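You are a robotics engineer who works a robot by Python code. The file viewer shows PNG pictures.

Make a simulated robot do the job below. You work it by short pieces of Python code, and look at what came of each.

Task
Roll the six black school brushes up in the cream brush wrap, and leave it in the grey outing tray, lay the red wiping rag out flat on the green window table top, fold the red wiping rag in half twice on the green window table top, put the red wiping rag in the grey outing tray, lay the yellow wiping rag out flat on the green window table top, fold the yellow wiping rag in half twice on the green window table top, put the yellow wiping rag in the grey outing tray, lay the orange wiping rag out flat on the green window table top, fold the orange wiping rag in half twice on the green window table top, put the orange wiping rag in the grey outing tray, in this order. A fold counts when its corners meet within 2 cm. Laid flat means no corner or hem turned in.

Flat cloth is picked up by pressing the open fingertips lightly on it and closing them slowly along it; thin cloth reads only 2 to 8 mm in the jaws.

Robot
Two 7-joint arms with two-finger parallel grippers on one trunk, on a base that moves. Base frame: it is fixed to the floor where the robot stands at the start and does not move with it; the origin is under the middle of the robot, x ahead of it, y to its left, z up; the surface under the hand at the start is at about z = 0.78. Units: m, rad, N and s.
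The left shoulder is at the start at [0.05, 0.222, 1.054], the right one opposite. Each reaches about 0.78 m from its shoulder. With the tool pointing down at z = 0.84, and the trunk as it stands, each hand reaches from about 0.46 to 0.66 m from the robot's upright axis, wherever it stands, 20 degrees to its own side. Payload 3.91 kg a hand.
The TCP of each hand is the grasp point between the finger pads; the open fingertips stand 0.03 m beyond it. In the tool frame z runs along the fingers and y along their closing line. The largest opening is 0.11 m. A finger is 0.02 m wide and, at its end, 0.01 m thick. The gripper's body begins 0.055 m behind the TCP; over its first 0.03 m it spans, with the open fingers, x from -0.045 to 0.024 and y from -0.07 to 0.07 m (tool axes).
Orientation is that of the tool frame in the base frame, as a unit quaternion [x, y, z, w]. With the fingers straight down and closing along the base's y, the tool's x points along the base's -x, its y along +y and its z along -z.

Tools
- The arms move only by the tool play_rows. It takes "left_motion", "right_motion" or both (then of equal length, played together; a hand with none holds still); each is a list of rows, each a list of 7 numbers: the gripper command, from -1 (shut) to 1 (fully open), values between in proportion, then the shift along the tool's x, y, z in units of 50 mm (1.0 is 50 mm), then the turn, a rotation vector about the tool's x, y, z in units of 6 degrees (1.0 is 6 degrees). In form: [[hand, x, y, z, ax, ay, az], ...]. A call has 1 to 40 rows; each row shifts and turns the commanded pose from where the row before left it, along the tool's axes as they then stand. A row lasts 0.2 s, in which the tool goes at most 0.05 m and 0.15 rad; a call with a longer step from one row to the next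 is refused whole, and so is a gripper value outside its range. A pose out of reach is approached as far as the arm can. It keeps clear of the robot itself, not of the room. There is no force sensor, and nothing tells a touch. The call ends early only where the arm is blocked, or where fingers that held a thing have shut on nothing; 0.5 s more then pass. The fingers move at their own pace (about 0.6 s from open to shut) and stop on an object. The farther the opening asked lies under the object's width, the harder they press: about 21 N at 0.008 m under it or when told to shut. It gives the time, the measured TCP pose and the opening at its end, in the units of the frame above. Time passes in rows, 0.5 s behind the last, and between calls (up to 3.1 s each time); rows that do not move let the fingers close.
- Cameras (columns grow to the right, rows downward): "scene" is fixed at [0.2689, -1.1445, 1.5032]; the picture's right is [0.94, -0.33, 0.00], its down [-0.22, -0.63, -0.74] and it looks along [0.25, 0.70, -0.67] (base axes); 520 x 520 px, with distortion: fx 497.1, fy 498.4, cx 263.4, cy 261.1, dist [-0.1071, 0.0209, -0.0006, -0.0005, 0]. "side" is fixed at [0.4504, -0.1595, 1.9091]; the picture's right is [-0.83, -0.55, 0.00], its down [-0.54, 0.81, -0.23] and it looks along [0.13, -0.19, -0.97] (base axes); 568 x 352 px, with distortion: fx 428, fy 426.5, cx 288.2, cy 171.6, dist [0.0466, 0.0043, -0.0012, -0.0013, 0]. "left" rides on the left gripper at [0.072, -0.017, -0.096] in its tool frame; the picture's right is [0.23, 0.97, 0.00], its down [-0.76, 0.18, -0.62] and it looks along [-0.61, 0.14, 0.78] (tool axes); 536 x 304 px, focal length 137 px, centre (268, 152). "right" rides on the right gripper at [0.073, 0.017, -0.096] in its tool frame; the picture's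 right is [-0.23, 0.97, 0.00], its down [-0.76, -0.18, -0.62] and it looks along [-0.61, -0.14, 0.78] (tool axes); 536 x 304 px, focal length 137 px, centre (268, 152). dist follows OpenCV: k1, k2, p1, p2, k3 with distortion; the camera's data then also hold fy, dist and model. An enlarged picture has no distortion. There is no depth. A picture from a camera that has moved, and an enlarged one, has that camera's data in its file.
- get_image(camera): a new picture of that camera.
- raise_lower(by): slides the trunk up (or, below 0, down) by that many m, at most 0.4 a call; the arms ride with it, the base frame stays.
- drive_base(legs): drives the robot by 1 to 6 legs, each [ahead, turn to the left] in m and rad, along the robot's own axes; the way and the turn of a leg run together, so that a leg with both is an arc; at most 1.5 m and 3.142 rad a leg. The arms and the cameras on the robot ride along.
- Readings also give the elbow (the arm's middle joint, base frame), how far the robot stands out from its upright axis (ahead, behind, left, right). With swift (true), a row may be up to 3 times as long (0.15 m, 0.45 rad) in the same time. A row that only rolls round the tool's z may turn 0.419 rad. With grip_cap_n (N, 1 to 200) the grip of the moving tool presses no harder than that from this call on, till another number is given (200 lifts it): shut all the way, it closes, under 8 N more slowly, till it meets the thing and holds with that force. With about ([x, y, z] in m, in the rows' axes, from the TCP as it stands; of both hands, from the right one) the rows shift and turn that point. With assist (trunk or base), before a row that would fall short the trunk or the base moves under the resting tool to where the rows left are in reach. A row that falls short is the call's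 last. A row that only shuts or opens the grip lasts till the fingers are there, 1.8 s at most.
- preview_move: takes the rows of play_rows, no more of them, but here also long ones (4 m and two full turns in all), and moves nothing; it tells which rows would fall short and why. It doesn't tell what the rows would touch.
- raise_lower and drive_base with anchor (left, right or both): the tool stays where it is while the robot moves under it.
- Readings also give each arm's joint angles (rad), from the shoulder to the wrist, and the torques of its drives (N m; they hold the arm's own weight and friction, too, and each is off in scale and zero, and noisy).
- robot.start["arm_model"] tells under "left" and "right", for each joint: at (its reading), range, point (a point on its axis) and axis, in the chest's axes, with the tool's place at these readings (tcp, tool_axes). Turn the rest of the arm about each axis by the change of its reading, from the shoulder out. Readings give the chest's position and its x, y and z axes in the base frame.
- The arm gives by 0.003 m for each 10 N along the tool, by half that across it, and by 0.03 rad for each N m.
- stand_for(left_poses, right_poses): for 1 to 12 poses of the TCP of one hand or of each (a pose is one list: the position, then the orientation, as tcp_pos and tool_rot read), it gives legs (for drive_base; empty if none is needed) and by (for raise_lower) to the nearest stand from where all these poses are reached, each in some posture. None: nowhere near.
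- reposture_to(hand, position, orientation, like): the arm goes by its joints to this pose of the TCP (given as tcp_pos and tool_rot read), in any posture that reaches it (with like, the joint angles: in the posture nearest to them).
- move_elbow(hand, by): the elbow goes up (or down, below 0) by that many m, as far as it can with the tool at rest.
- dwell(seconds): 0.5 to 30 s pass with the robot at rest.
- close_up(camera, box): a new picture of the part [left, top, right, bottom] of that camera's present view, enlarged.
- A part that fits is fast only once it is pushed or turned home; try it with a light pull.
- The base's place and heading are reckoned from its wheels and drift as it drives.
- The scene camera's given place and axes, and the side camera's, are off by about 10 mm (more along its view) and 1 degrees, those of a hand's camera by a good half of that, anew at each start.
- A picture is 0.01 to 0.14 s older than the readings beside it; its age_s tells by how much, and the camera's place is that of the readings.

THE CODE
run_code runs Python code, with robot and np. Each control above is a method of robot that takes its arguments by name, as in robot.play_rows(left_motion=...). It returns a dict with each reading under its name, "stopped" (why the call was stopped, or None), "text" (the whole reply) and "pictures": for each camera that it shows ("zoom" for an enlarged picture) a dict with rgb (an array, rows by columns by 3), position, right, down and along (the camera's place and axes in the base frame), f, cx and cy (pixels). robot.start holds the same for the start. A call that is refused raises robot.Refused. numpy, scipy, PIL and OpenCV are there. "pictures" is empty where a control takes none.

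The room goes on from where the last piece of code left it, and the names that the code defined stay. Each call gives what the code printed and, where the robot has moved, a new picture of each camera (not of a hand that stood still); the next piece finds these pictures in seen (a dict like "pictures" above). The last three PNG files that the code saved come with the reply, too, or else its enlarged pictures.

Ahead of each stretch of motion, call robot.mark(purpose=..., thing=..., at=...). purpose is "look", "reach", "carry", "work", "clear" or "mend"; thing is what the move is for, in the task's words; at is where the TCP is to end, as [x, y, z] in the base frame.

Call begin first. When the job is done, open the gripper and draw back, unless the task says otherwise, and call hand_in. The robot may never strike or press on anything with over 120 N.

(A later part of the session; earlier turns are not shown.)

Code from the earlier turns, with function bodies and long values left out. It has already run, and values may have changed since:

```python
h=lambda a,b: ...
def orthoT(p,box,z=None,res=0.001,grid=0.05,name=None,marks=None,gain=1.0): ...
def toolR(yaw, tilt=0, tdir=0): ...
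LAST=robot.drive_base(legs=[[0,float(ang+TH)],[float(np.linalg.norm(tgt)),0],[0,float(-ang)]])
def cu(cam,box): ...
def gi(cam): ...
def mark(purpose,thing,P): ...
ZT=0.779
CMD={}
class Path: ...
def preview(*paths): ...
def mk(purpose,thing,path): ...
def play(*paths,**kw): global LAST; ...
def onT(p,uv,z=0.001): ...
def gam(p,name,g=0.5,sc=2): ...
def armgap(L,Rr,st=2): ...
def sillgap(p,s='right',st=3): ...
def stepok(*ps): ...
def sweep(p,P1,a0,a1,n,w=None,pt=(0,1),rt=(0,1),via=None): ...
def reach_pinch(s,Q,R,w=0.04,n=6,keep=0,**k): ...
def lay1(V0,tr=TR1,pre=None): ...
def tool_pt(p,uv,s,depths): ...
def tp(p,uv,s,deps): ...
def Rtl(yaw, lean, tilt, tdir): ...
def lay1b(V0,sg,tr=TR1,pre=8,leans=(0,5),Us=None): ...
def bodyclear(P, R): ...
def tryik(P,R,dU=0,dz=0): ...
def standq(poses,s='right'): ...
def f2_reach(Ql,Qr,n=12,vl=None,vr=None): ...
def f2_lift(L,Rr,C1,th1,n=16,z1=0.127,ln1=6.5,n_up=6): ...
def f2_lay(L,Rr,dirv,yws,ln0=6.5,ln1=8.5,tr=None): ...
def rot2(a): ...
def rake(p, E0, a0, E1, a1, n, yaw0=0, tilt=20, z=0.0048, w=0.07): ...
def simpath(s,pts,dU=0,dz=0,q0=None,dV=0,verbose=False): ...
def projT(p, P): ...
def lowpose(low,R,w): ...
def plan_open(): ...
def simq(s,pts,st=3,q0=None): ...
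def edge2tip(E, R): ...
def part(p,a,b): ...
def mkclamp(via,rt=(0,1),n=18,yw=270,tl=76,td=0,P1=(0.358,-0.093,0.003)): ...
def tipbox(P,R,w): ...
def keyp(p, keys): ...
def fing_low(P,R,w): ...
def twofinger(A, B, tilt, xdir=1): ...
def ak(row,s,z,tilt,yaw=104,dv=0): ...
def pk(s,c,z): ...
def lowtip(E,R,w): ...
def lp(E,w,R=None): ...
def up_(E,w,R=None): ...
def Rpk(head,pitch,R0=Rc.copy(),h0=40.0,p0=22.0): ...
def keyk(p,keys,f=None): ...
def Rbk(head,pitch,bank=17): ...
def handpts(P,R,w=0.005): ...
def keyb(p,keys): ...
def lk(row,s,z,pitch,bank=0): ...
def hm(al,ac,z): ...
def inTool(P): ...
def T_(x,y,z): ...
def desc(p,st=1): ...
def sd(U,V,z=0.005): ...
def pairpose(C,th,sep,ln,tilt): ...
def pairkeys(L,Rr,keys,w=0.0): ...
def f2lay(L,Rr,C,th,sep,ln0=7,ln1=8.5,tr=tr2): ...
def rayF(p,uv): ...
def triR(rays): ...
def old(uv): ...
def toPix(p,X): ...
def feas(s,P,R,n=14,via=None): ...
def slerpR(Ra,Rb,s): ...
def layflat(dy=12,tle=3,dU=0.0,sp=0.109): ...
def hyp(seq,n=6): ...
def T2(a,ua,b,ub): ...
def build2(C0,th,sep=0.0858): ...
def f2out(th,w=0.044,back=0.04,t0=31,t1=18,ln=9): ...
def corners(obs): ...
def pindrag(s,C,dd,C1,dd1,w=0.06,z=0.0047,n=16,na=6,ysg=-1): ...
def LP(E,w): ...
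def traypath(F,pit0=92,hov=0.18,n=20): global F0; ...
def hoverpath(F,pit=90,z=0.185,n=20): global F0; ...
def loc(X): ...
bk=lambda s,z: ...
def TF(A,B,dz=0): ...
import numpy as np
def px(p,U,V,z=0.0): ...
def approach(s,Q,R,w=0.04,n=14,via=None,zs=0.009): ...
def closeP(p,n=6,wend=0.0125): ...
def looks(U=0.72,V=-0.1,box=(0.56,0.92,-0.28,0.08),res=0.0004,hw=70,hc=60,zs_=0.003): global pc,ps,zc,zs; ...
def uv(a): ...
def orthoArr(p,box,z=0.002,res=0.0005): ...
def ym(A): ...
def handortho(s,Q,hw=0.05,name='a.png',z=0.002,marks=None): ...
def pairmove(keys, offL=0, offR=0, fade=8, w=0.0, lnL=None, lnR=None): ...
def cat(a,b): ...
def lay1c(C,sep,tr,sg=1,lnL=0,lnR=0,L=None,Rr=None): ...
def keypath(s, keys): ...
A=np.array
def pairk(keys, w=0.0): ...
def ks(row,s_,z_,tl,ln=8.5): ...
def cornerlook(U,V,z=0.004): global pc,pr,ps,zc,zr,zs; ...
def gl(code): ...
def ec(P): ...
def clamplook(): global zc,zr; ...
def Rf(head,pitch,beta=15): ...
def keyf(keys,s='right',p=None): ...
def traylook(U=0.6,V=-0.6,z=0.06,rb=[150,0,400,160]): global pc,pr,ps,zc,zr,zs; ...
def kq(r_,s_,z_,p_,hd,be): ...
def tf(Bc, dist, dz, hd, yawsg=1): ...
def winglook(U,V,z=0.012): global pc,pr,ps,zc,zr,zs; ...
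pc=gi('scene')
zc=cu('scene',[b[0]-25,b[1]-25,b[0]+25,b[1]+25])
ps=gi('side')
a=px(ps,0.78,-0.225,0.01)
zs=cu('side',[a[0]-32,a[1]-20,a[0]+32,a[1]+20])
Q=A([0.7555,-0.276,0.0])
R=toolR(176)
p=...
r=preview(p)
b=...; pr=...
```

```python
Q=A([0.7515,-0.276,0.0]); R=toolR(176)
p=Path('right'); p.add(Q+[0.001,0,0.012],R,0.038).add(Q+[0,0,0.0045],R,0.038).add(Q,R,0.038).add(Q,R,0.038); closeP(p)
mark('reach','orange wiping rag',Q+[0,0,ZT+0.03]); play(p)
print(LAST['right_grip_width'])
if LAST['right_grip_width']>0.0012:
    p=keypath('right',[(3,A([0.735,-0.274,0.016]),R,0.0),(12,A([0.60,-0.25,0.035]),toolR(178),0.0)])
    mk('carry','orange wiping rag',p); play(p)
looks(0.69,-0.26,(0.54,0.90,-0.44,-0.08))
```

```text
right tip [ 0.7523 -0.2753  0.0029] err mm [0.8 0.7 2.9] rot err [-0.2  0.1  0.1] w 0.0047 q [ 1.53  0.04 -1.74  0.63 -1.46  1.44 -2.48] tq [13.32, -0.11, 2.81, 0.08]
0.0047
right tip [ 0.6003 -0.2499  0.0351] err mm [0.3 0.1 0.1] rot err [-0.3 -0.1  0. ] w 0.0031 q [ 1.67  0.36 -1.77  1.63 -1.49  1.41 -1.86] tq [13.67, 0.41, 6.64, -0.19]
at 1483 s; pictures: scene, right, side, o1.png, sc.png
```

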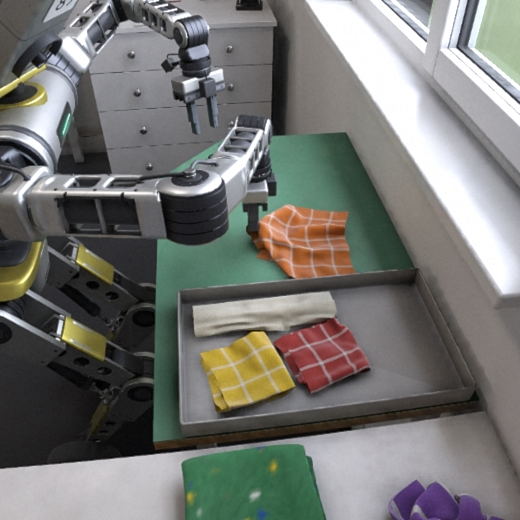

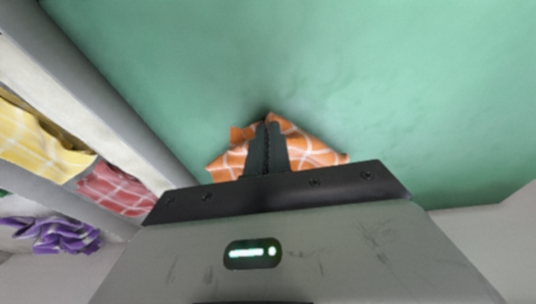

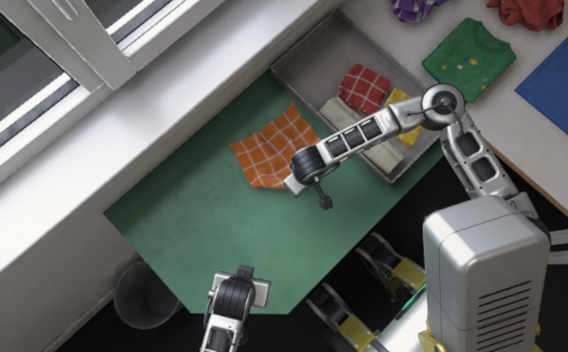

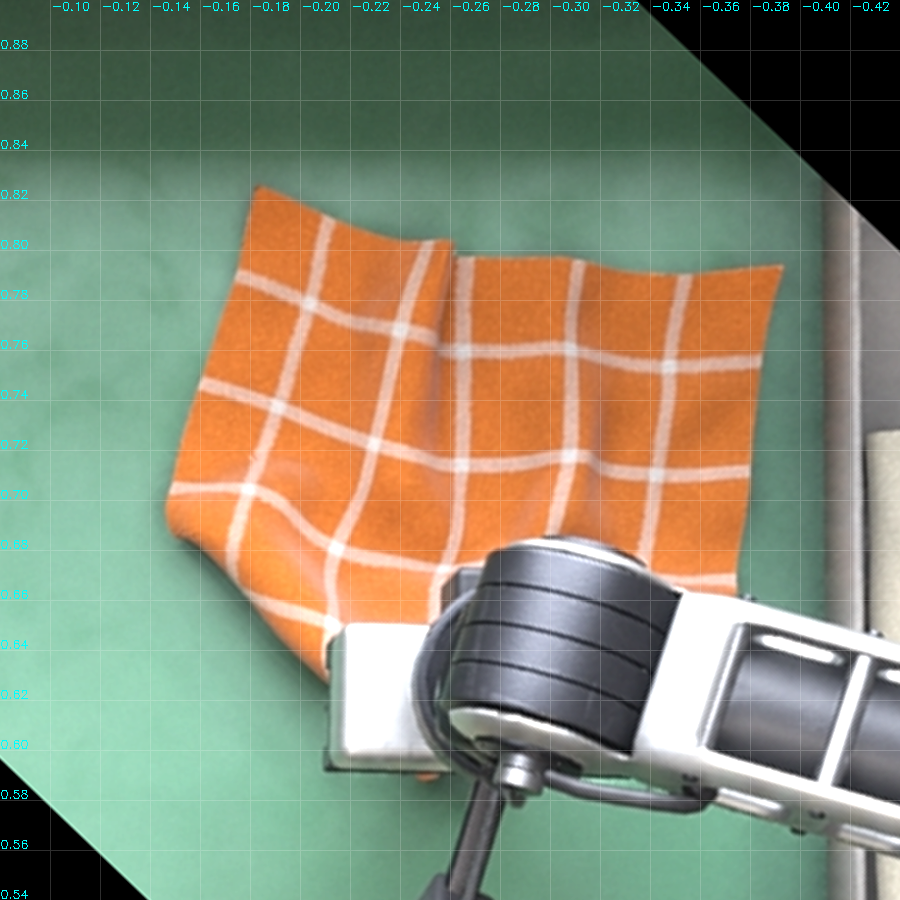

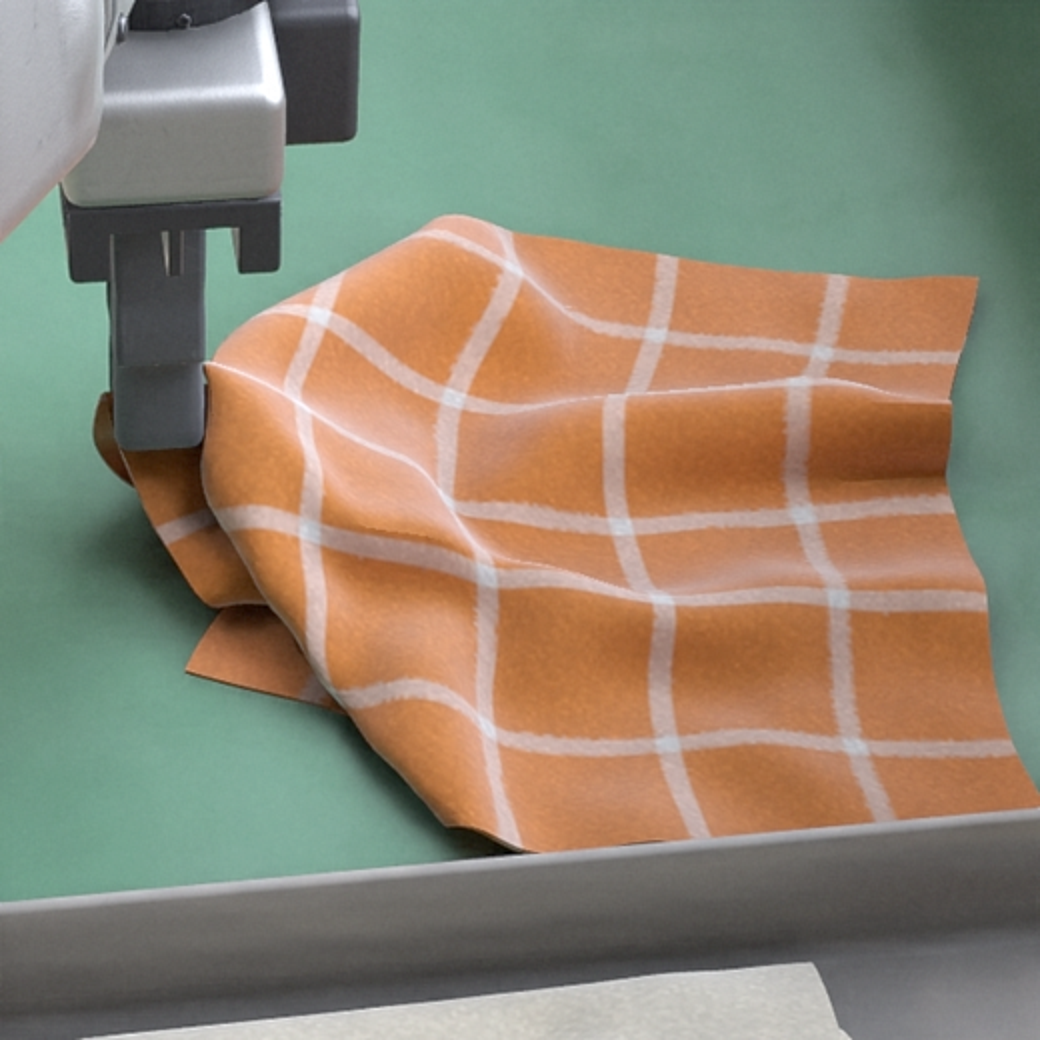

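```python
pr=gi('right'); zr=cu('right',[185,90,365,200]); gam(zr,'r.png',0.7,2)
pl=gi('left'); b=px(pl,0.63,-0.22,0.015); print(b); zl=cu('left',[b[0]-55,b[1]-35,b[0]+55,b[1]+28]); gam(zl,'l.png',0.7,2)
```

```text
[235.24   174.9711]
at 1483 s; pictures: r.png, l.png
```

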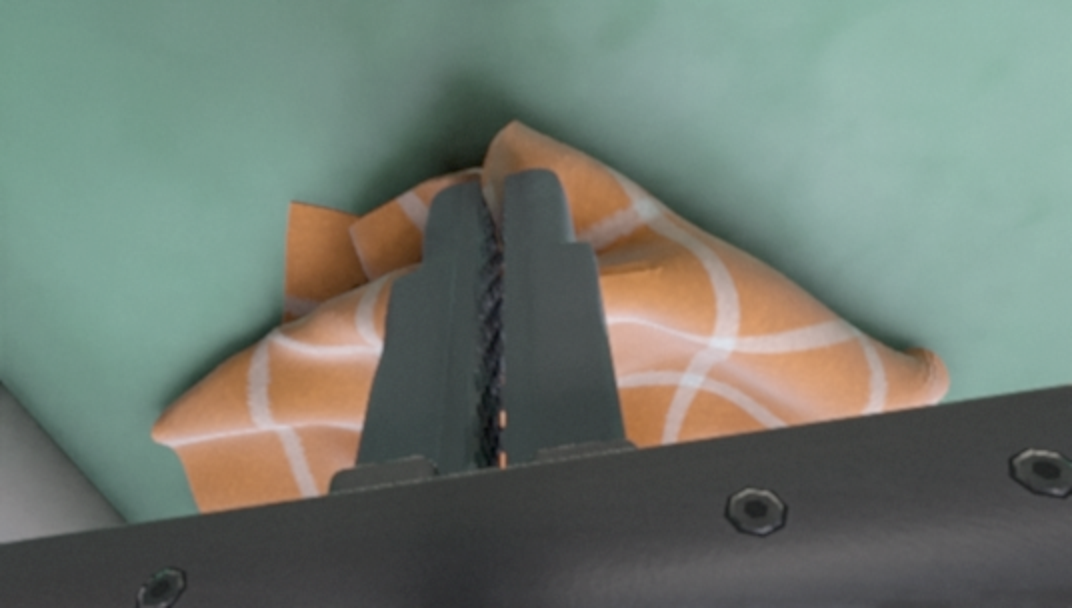

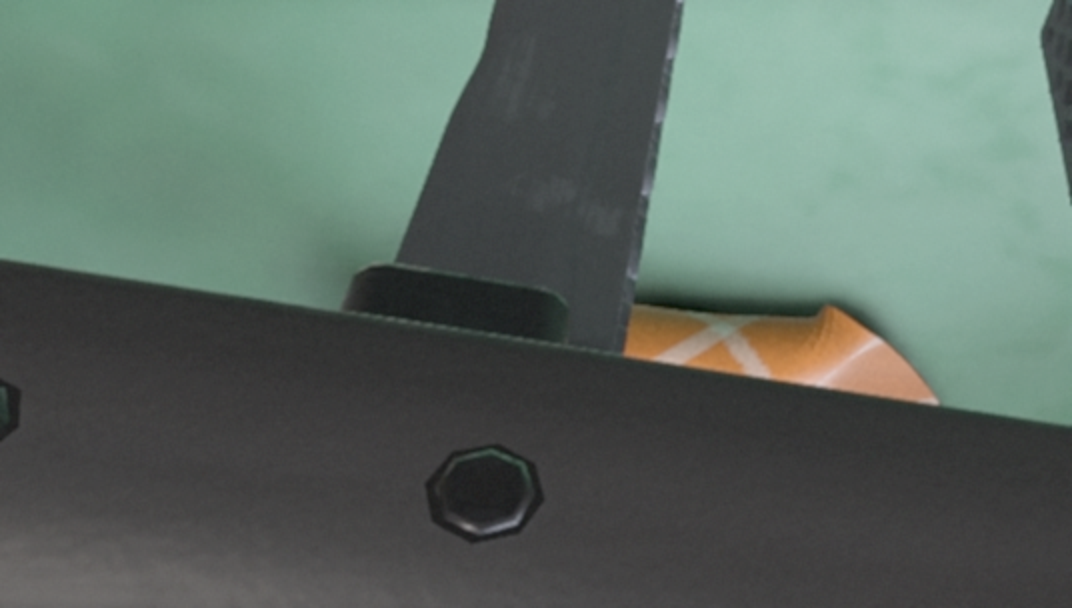

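```python
p=keypath('right',[(4,A([0.595,-0.235,0.085]),toolR(178),0.0),(9,A([0.60,-0.215,0.15]),toolR(178),0.0)])
mk('work','orange wiping rag',p); play(p)
pc=gi('scene'); b=px(pc,0.67,-0.23,0.06); zc=cu('scene',[b[0]-75,b[1]-75,b[0]+75,b[1]+75]); gam(zc,'sc.png',0.7,2)
pr=gi('right'); zr=cu('right',[185,60,365,170]); gam(zr,'r.png',0.7,2)
pl=gi('left'); b=px(pl,0.63,-0.22,0.05); print(b); zl=cu('left',[b[0]-55,b[1]-45,b[0]+55,b[1]+18]); gam(zl,'l.png',0.7,2)
```

```text
right tip [ 0.6004 -0.2143  0.1502] err mm [0.4 0.7 0.2] rot err [-0.3 -0.   0.1] w 0.0031 q [ 1.86  0.25 -1.64  1.49 -1.29  1.6  -1.87] tq [13.15, 0.87, 6.36, -0.95]
[232.6013 185.76  ]
at 1487 s; pictures: scene, right, side, sc.png, r.png, l.png
```

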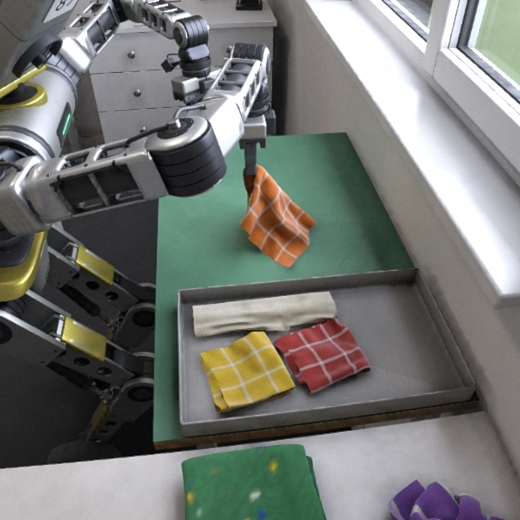

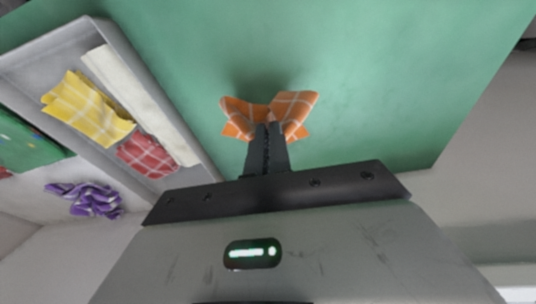

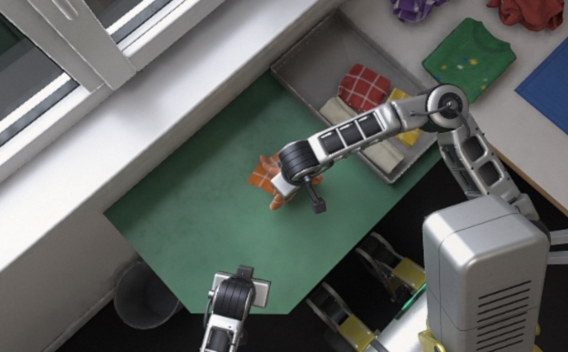

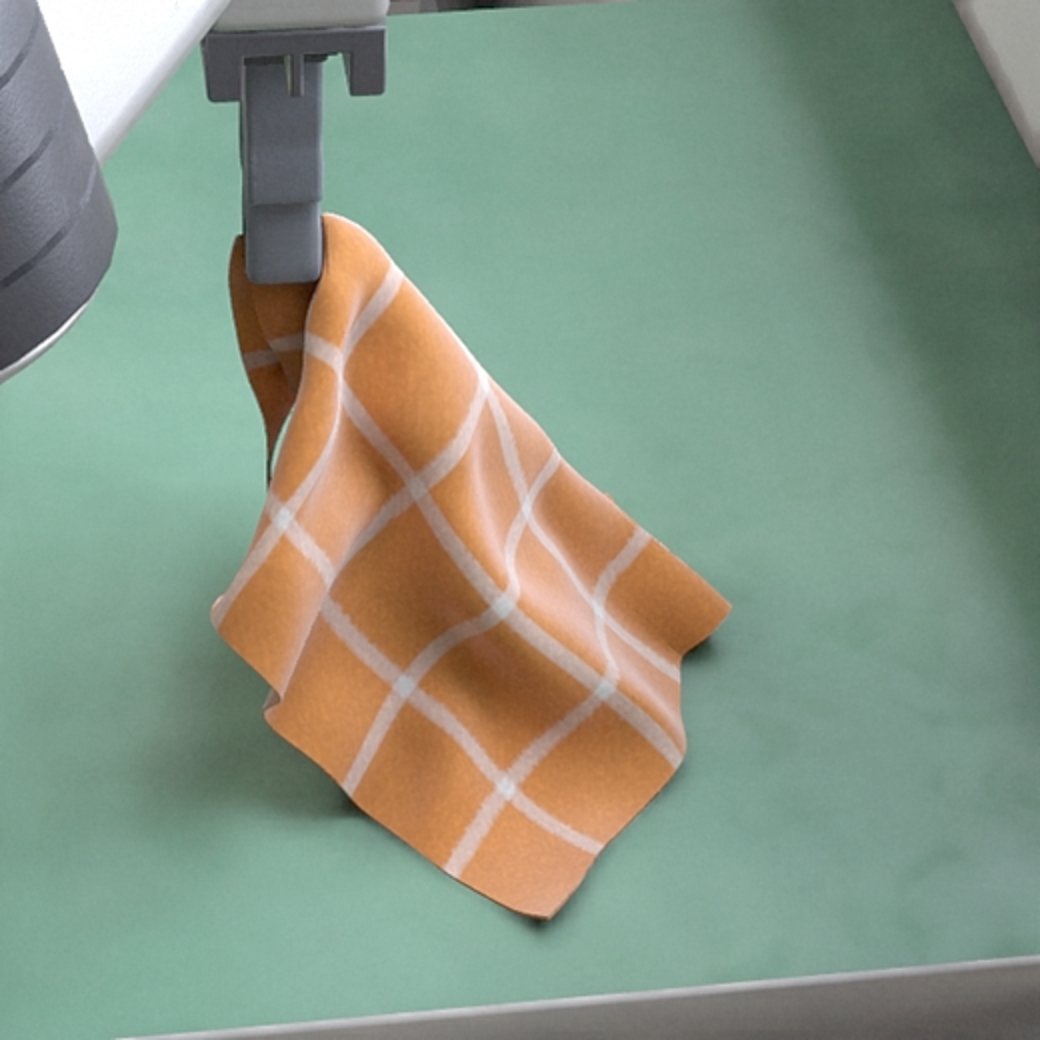

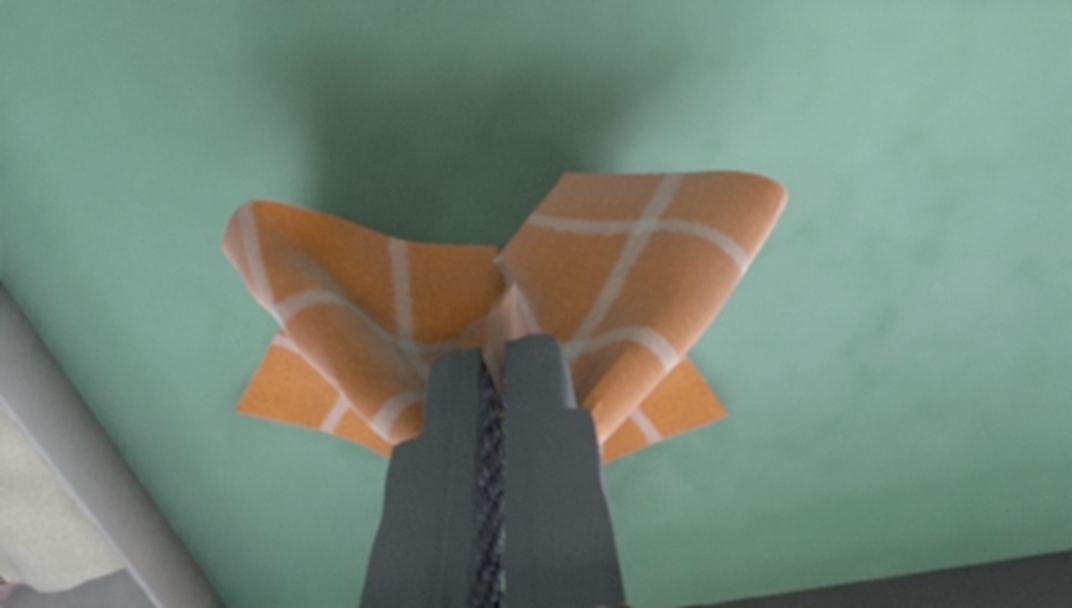

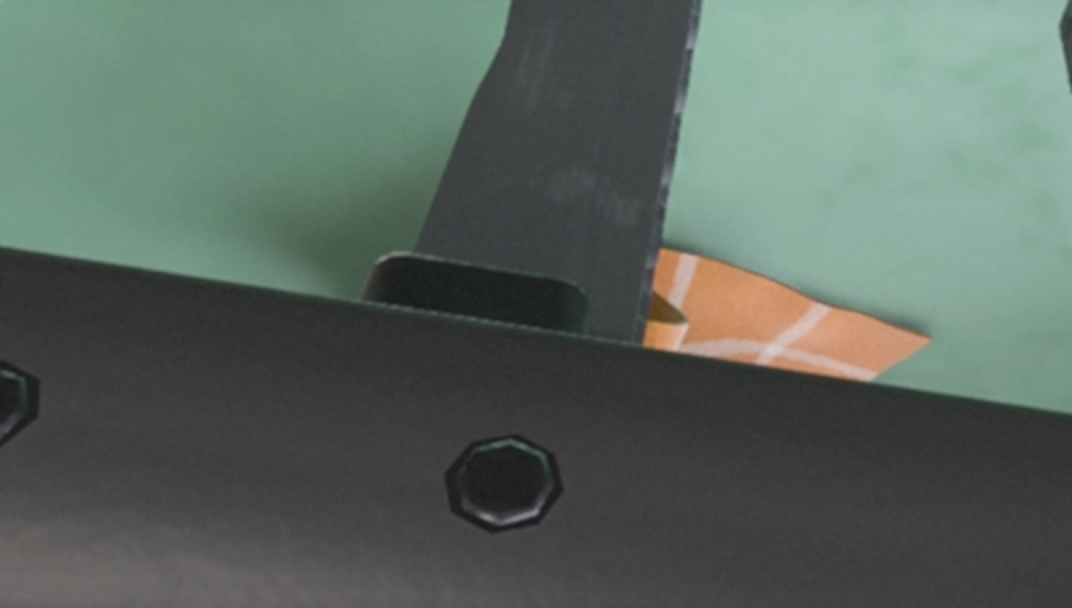

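```python
ps=gi('side'); a=px(ps,0.65,-0.21,0.03); zs=cu('side',[a[0]-56,a[1]-35,a[0]+56,a[1]+35]); gam(zs,'o1.png',0.7,2)
print('far right',onT(zc,h(547,919)),onT(zr,h(237,411)))
print('far left',onT(zr,h(727,416)),onT(zl,h(931,338)))
print('right bulge',T2(zc,(213,618),zr,(230,225)))
P0=CMD['right'][0]
for nm,u in (('R',(498,247)),('L',(565,173))):
    o,d=rayF(zr,h(*u))
    for L_ in (0.10,0.11):
        ts=np.arange(0.1,0.3,0.001); X=o+ts[:,None]*d; k=np.where(np.linalg.norm(X-P0,axis=1)>L_)[0]; k=k[X[k,2]<P0[2]-0.05][0]; print(nm,L_,X[k].round(3))
```

```text
far right [ 0.6638 -0.3414  0.001 ] [ 0.6642 -0.3514  0.001 ]
far left [ 0.7191 -0.1475  0.001 ] [ 0.7194 -0.1493  0.001 ]
right bulge (array([ 0.5735, -0.2844,  0.0771]), 0.4)
R 0.1 [ 0.607 -0.219  0.05 ]
R 0.11 [ 0.61 -0.22  0.04]
L 0.1 [ 0.59  -0.195  0.052]
L 0.11 [ 0.593 -0.195  0.042]
at 1487 s; pictures: o1.png
```

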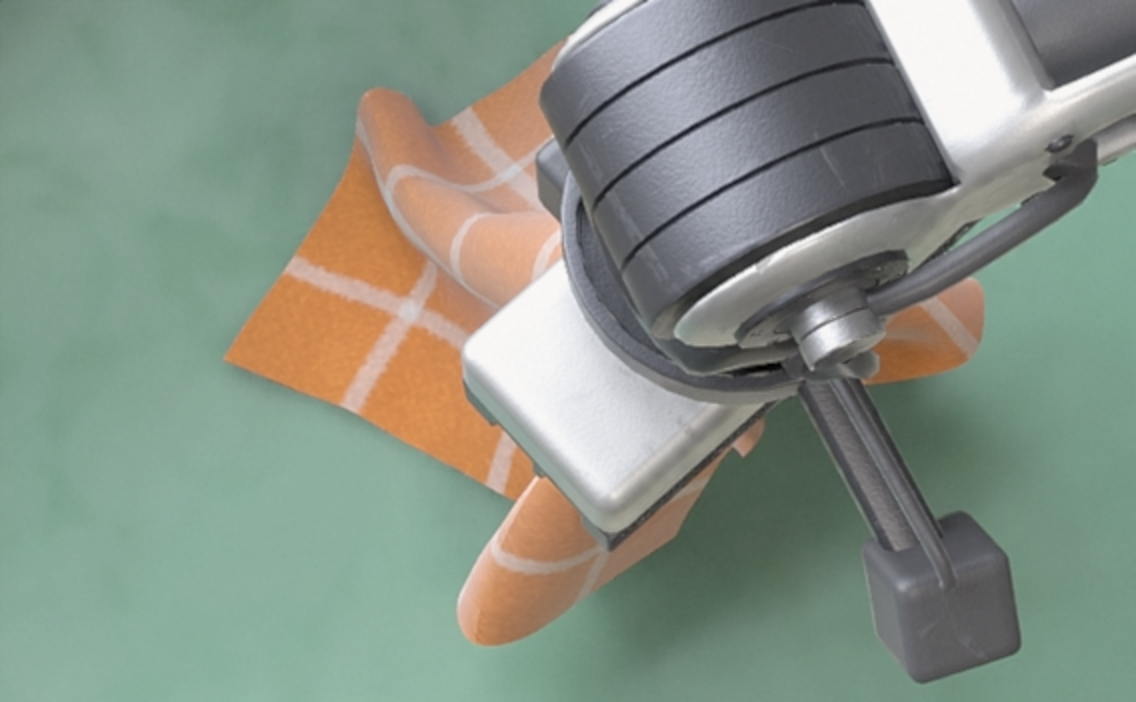

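```python
Rt_=lambda t:toolR(178,t,180)
p=keypath('right',[(4,A([0.545,-0.21,0.135]),Rt_(10),0.0),(8,A([0.518,-0.21,0.112]),Rt_(22),0.0),(11,A([0.54,-0.21,0.094]),Rt_(25),0.0),(14,A([0.575,-0.21,0.074]),Rt_(25),0.0),(17,A([0.605,-0.21,0.05]),Rt_(22),0.0),(20,A([0.618,-0.21,0.03]),Rt_(15),0.0)])
stepok(p); sillgap(p); r=preview(p); armgap(Path('left'),p,3)
if 'short' not in r['text']:
    mk('work','orange wiping rag',p); play(p)
    pc=gi('scene'); b=px(pc,0.62,-0.22,0.02); zc=cu('scene',[b[0]-70,b[1]-70,b[0]+70,b[1]+70]); gam(zc,'sc.png',0.7,2)
    pr=gi('right'); zr=cu('right',[135,10,405,180]); gam(zr,'r.png',0.7,2)
```

```text
max step 0.052 0.016
sill/wall [(0, 204, 266), (3, 231, 282), (6, 224, 279), (9, 199, 259), (12, 161, 222), (15, 127, 189), (18, 118, 180), (20, 128, 190)] [ 1.6   0.11 -1.74  1.13 -1.25  1.58 -2.11]
20 rows: every row is in reach
(0, 138, (0.21)) (3, 124, (0.21)) (6, 122, (0.21)) (9, 123, (0.21)) (12, 132, (0.21)) (15, 151, (0.21)) (18, 156, (0.21)) (20, 155, (0.21))
[ 2.15  1.11 -1.98  2.18  1.84 -1.38  0.05] [ 1.6   0.11 -1.74  1.13 -1.25  1.58 -2.11]
right tip [ 0.6178 -0.2099  0.0297] err mm [-0.2  0.1 -0.3] rot err [0.1 0.2 0.2] w 0.0031 q [ 1.58  0.12 -1.71  1.13 -1.28  1.59 -2.12] tq [14.89, 0.58, 5.62, -0.13]
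at 1491 s; pictures: scene, right, side, sc.png, r.png
```

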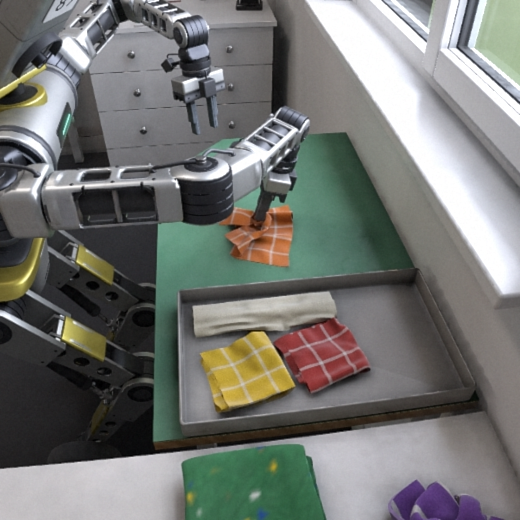

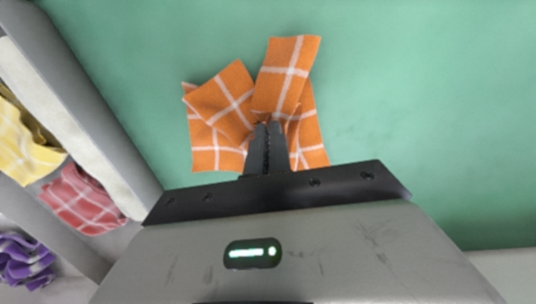

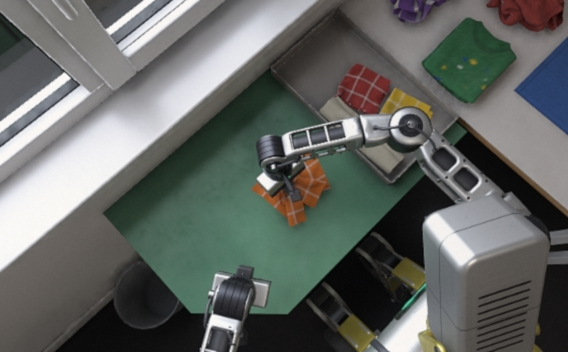

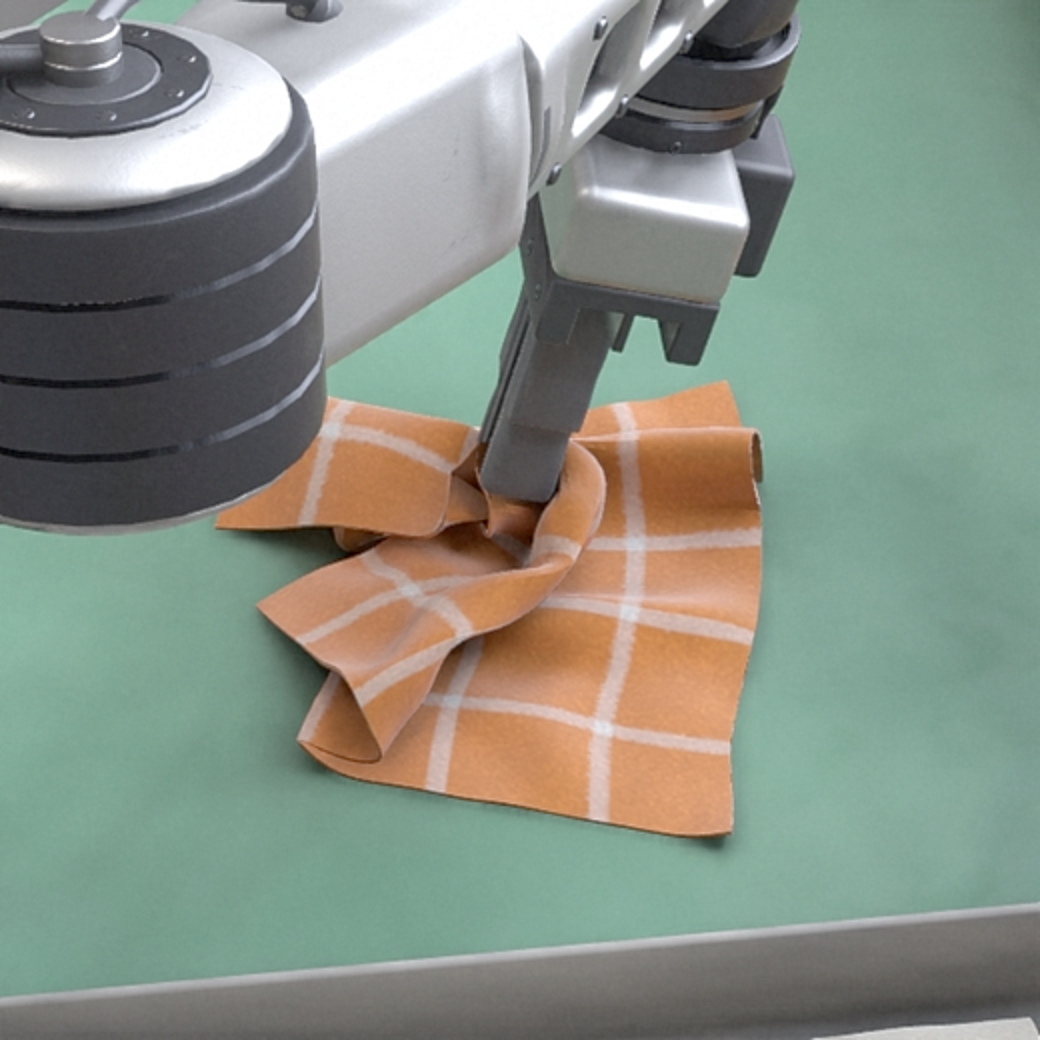

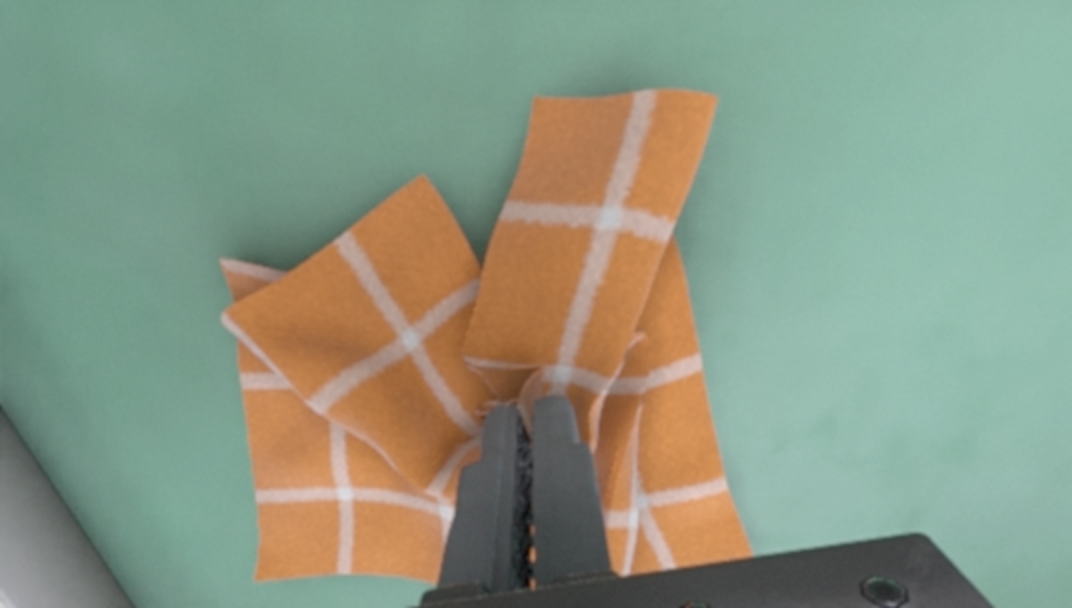

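```python
p=keypath('right',[(3,A([0.595,-0.21,0.036]),Rt_(10),0.0),(9,A([0.52,-0.208,0.03]),Rt_(0),0.0),(14,A([0.478,-0.206,0.014]),Rt_(0),0.0)])
stepok(p); r=preview(p); armgap(Path('left'),p,3)
if 'short' not in r['text']:
    mk('work','orange wiping rag',p); play(p)
    pc=gi('scene'); b=px(pc,0.57,-0.22,0.02); zc=cu('scene',[b[0]-75,b[1]-75,b[0]+75,b[1]+75]); gam(zc,'sc.png',0.7,2)
    pr=gi('right'); zr=cu('right',[115,10,425,200]); gam(zr,'r.png',0.7,2)
    ps=gi('side'); a=px(ps,0.57,-0.21,0.0); zs=cu('side',[a[0]-100,a[1]-70,a[0]+100,a[1]+70]); orthoT(zs,(0.39,0.75,-0.39,-0.03),z=ZT+0.003,res=0.0004,grid=0.02,name='o1.png',gain=1.4)
```

```text
max step 0.029 0.015
14 rows: every row is in reach
(0, 155, (0.21)) (3, 145, (0.21)) (6, 130, (0.21)) (9, 122, (0.21)) (12, 123, (0.21)) (14, 127, (0.21))
[ 2.15  1.11 -1.98  2.18  1.84 -1.38  0.05] [ 1.67  0.27 -1.8   1.99 -1.57  1.35 -1.39]
right tip [ 0.4781 -0.2061  0.0132] err mm [ 0.1 -0.1 -0.8] rot err [-0.2 -0.   0. ] w 0.0031 q [ 1.7   0.26 -1.82  1.99 -1.54  1.32 -1.39] tq [11.87, 1.1, 6.22, 0.36]
at 1494 s; pictures: scene, right, side, sc.png, r.png, o1.png
```

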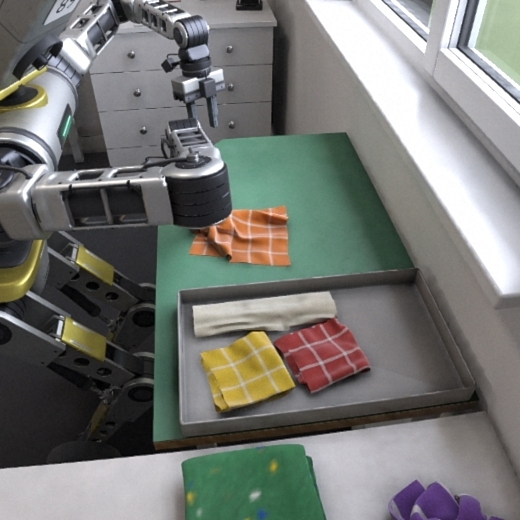

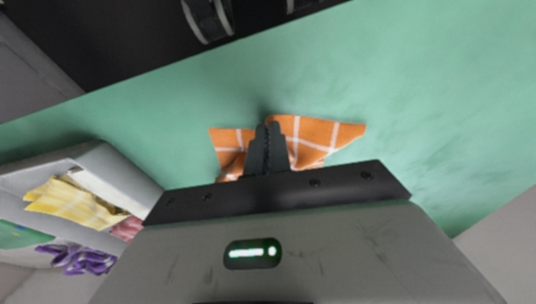

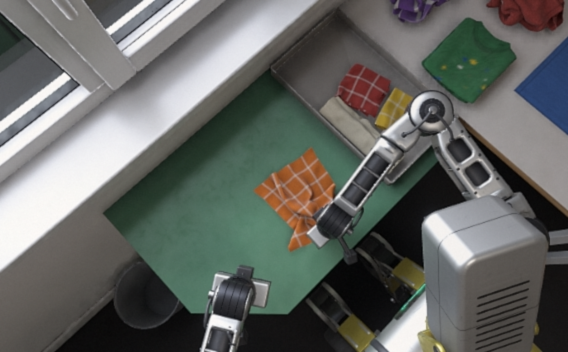

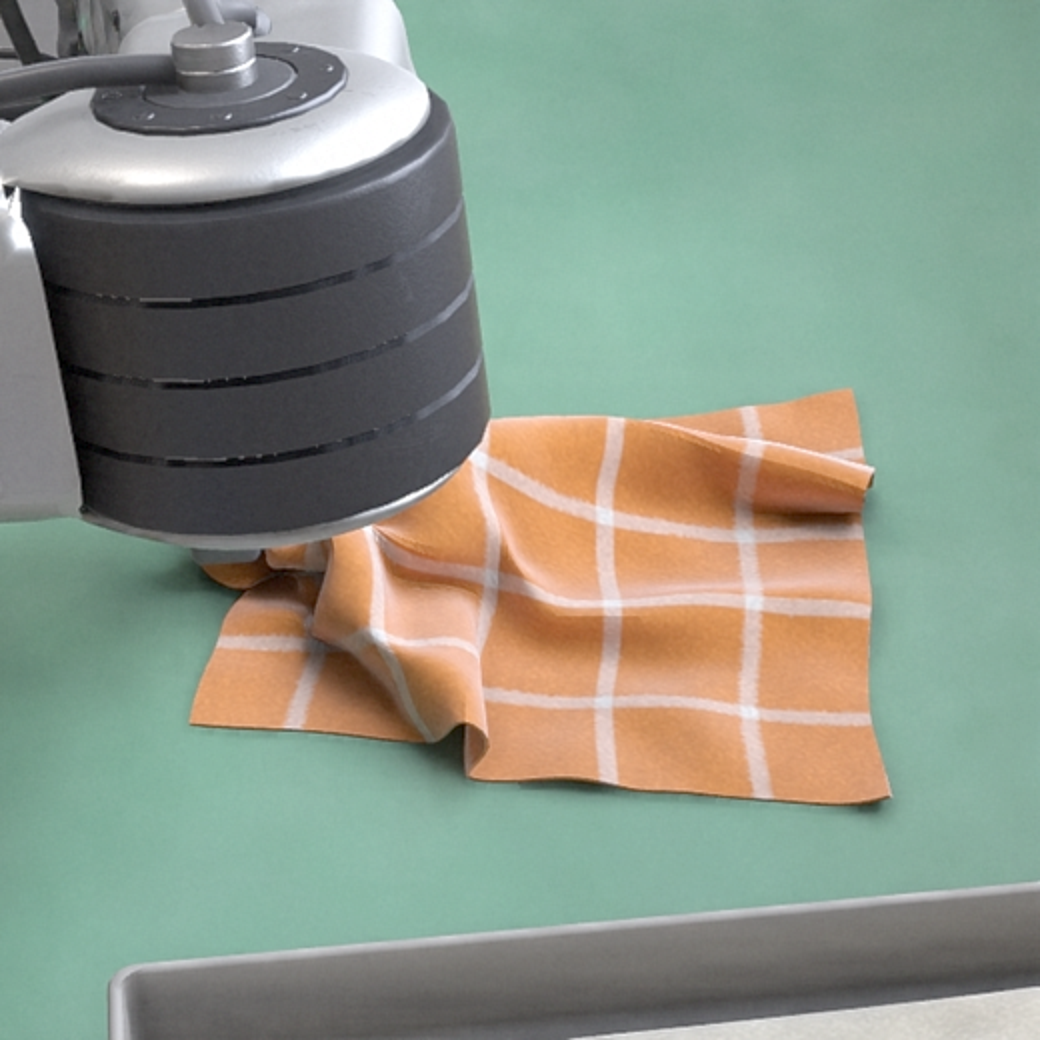

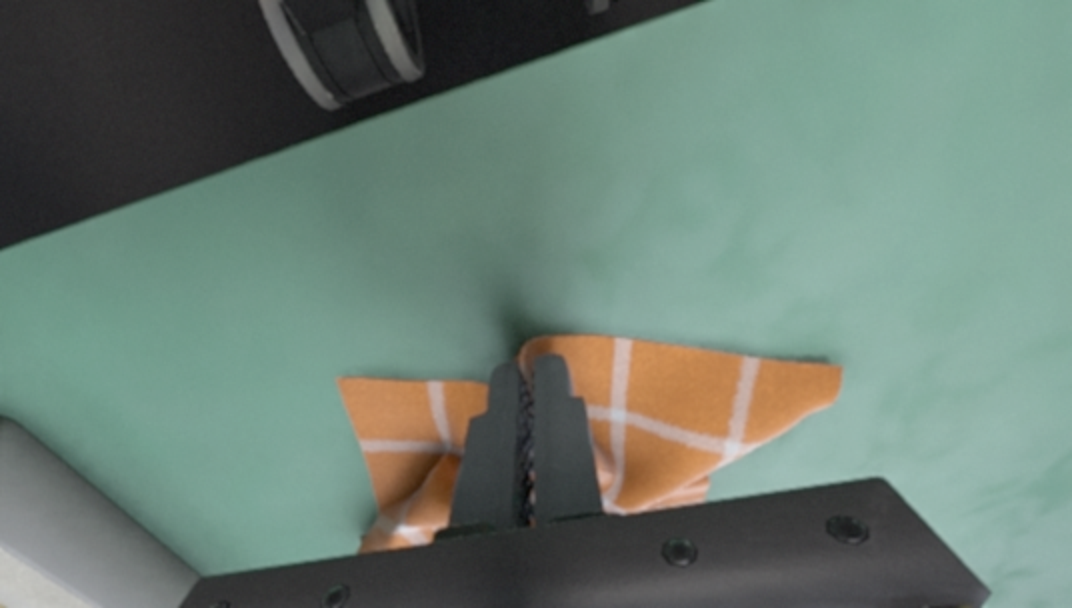

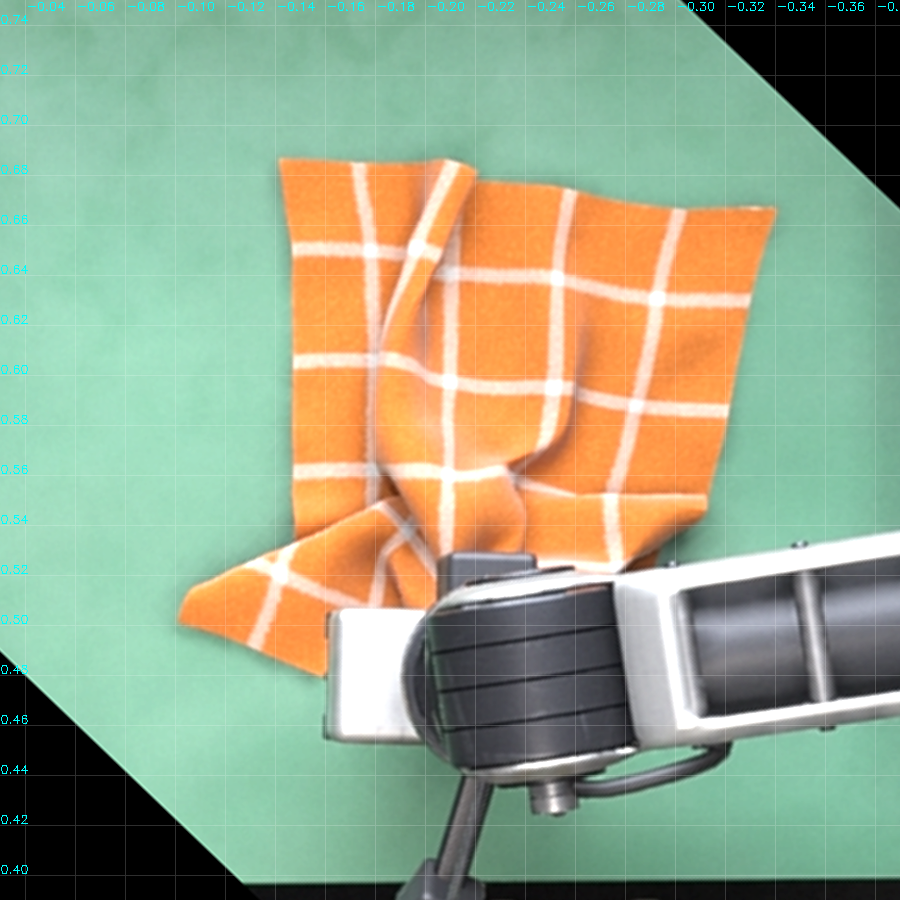

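```python
P=A([0.472,-0.206,0.0012]); R=toolR(178)
p=Path('right'); p.add(P+[0.003,0,0.006],R,0.0).add(P,R,0.0)
for w in (0.013,0.022,0.031,0.04,0.046,0.046): p.add(P,R,w)
p.add(P+[0,0,0.012],R,0.046).add(P+[0.004,-0.004,0.035],R,0.046)
mark('clear','orange wiping rag',A([0.60,-0.37,ZT+0.13])); play(p)
p=keypath('right',[(4,A([0.51,-0.27,0.085]),toolR(135),0.035),(8,A([0.60,-0.38,0.10]),toolR(85),0.02)])
```

```text
right tip [ 0.4761 -0.21    0.0359] err mm [ 0.1 -0.  -0.3] rot err [-0.2 -0.   0. ] w 0.0459 q [ 1.74  0.28 -1.78  2.02 -1.49  1.36 -1.4 ] tq [11.83, 1.04, 6.21, 0.16]
at 1497 s; pictures: scene, right, side
```

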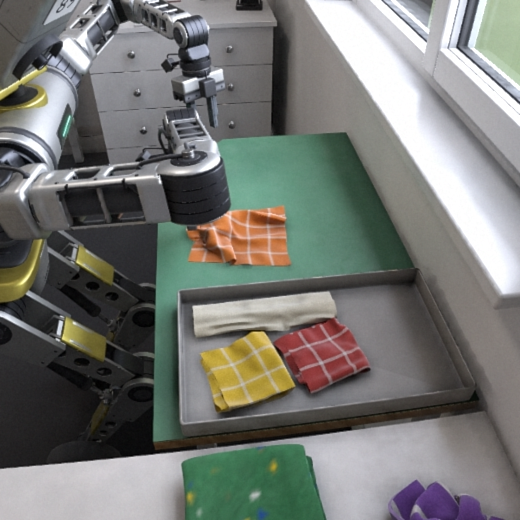

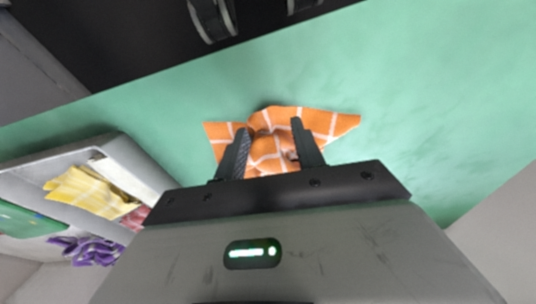

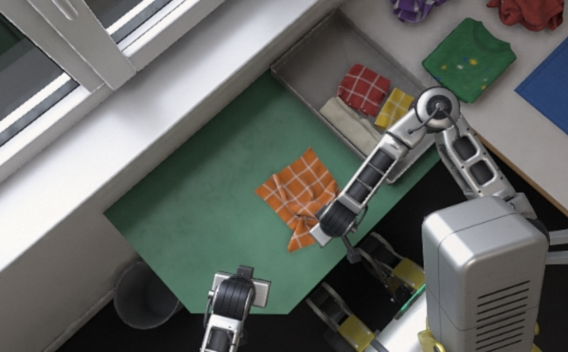

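```python
pc=gi('scene'); b=px(pc,0.57,-0.22,0.02); zc=cu('scene',[b[0]-65,b[1]-65,b[0]+65,b[1]+65]); gam(zc,'sc.png',0.7,2)
pr=gi('right'); zr=cu('right',[185,80,385,200]); gam(zr,'r.png',0.7,2)
ps=gi('side'); a=px(ps,0.57,-0.21,0.0); zs=cu('side',[a[0]-90,a[1]-62,a[0]+90,a[1]+62]); orthoT(zs,(0.42,0.72,-0.36,-0.06),z=ZT+0.003,res=0.0003,grid=0.02,name='o1.png',gain=1.2)
```

```text
at 1497 s; pictures: sc.png, r.png, o1.png
```

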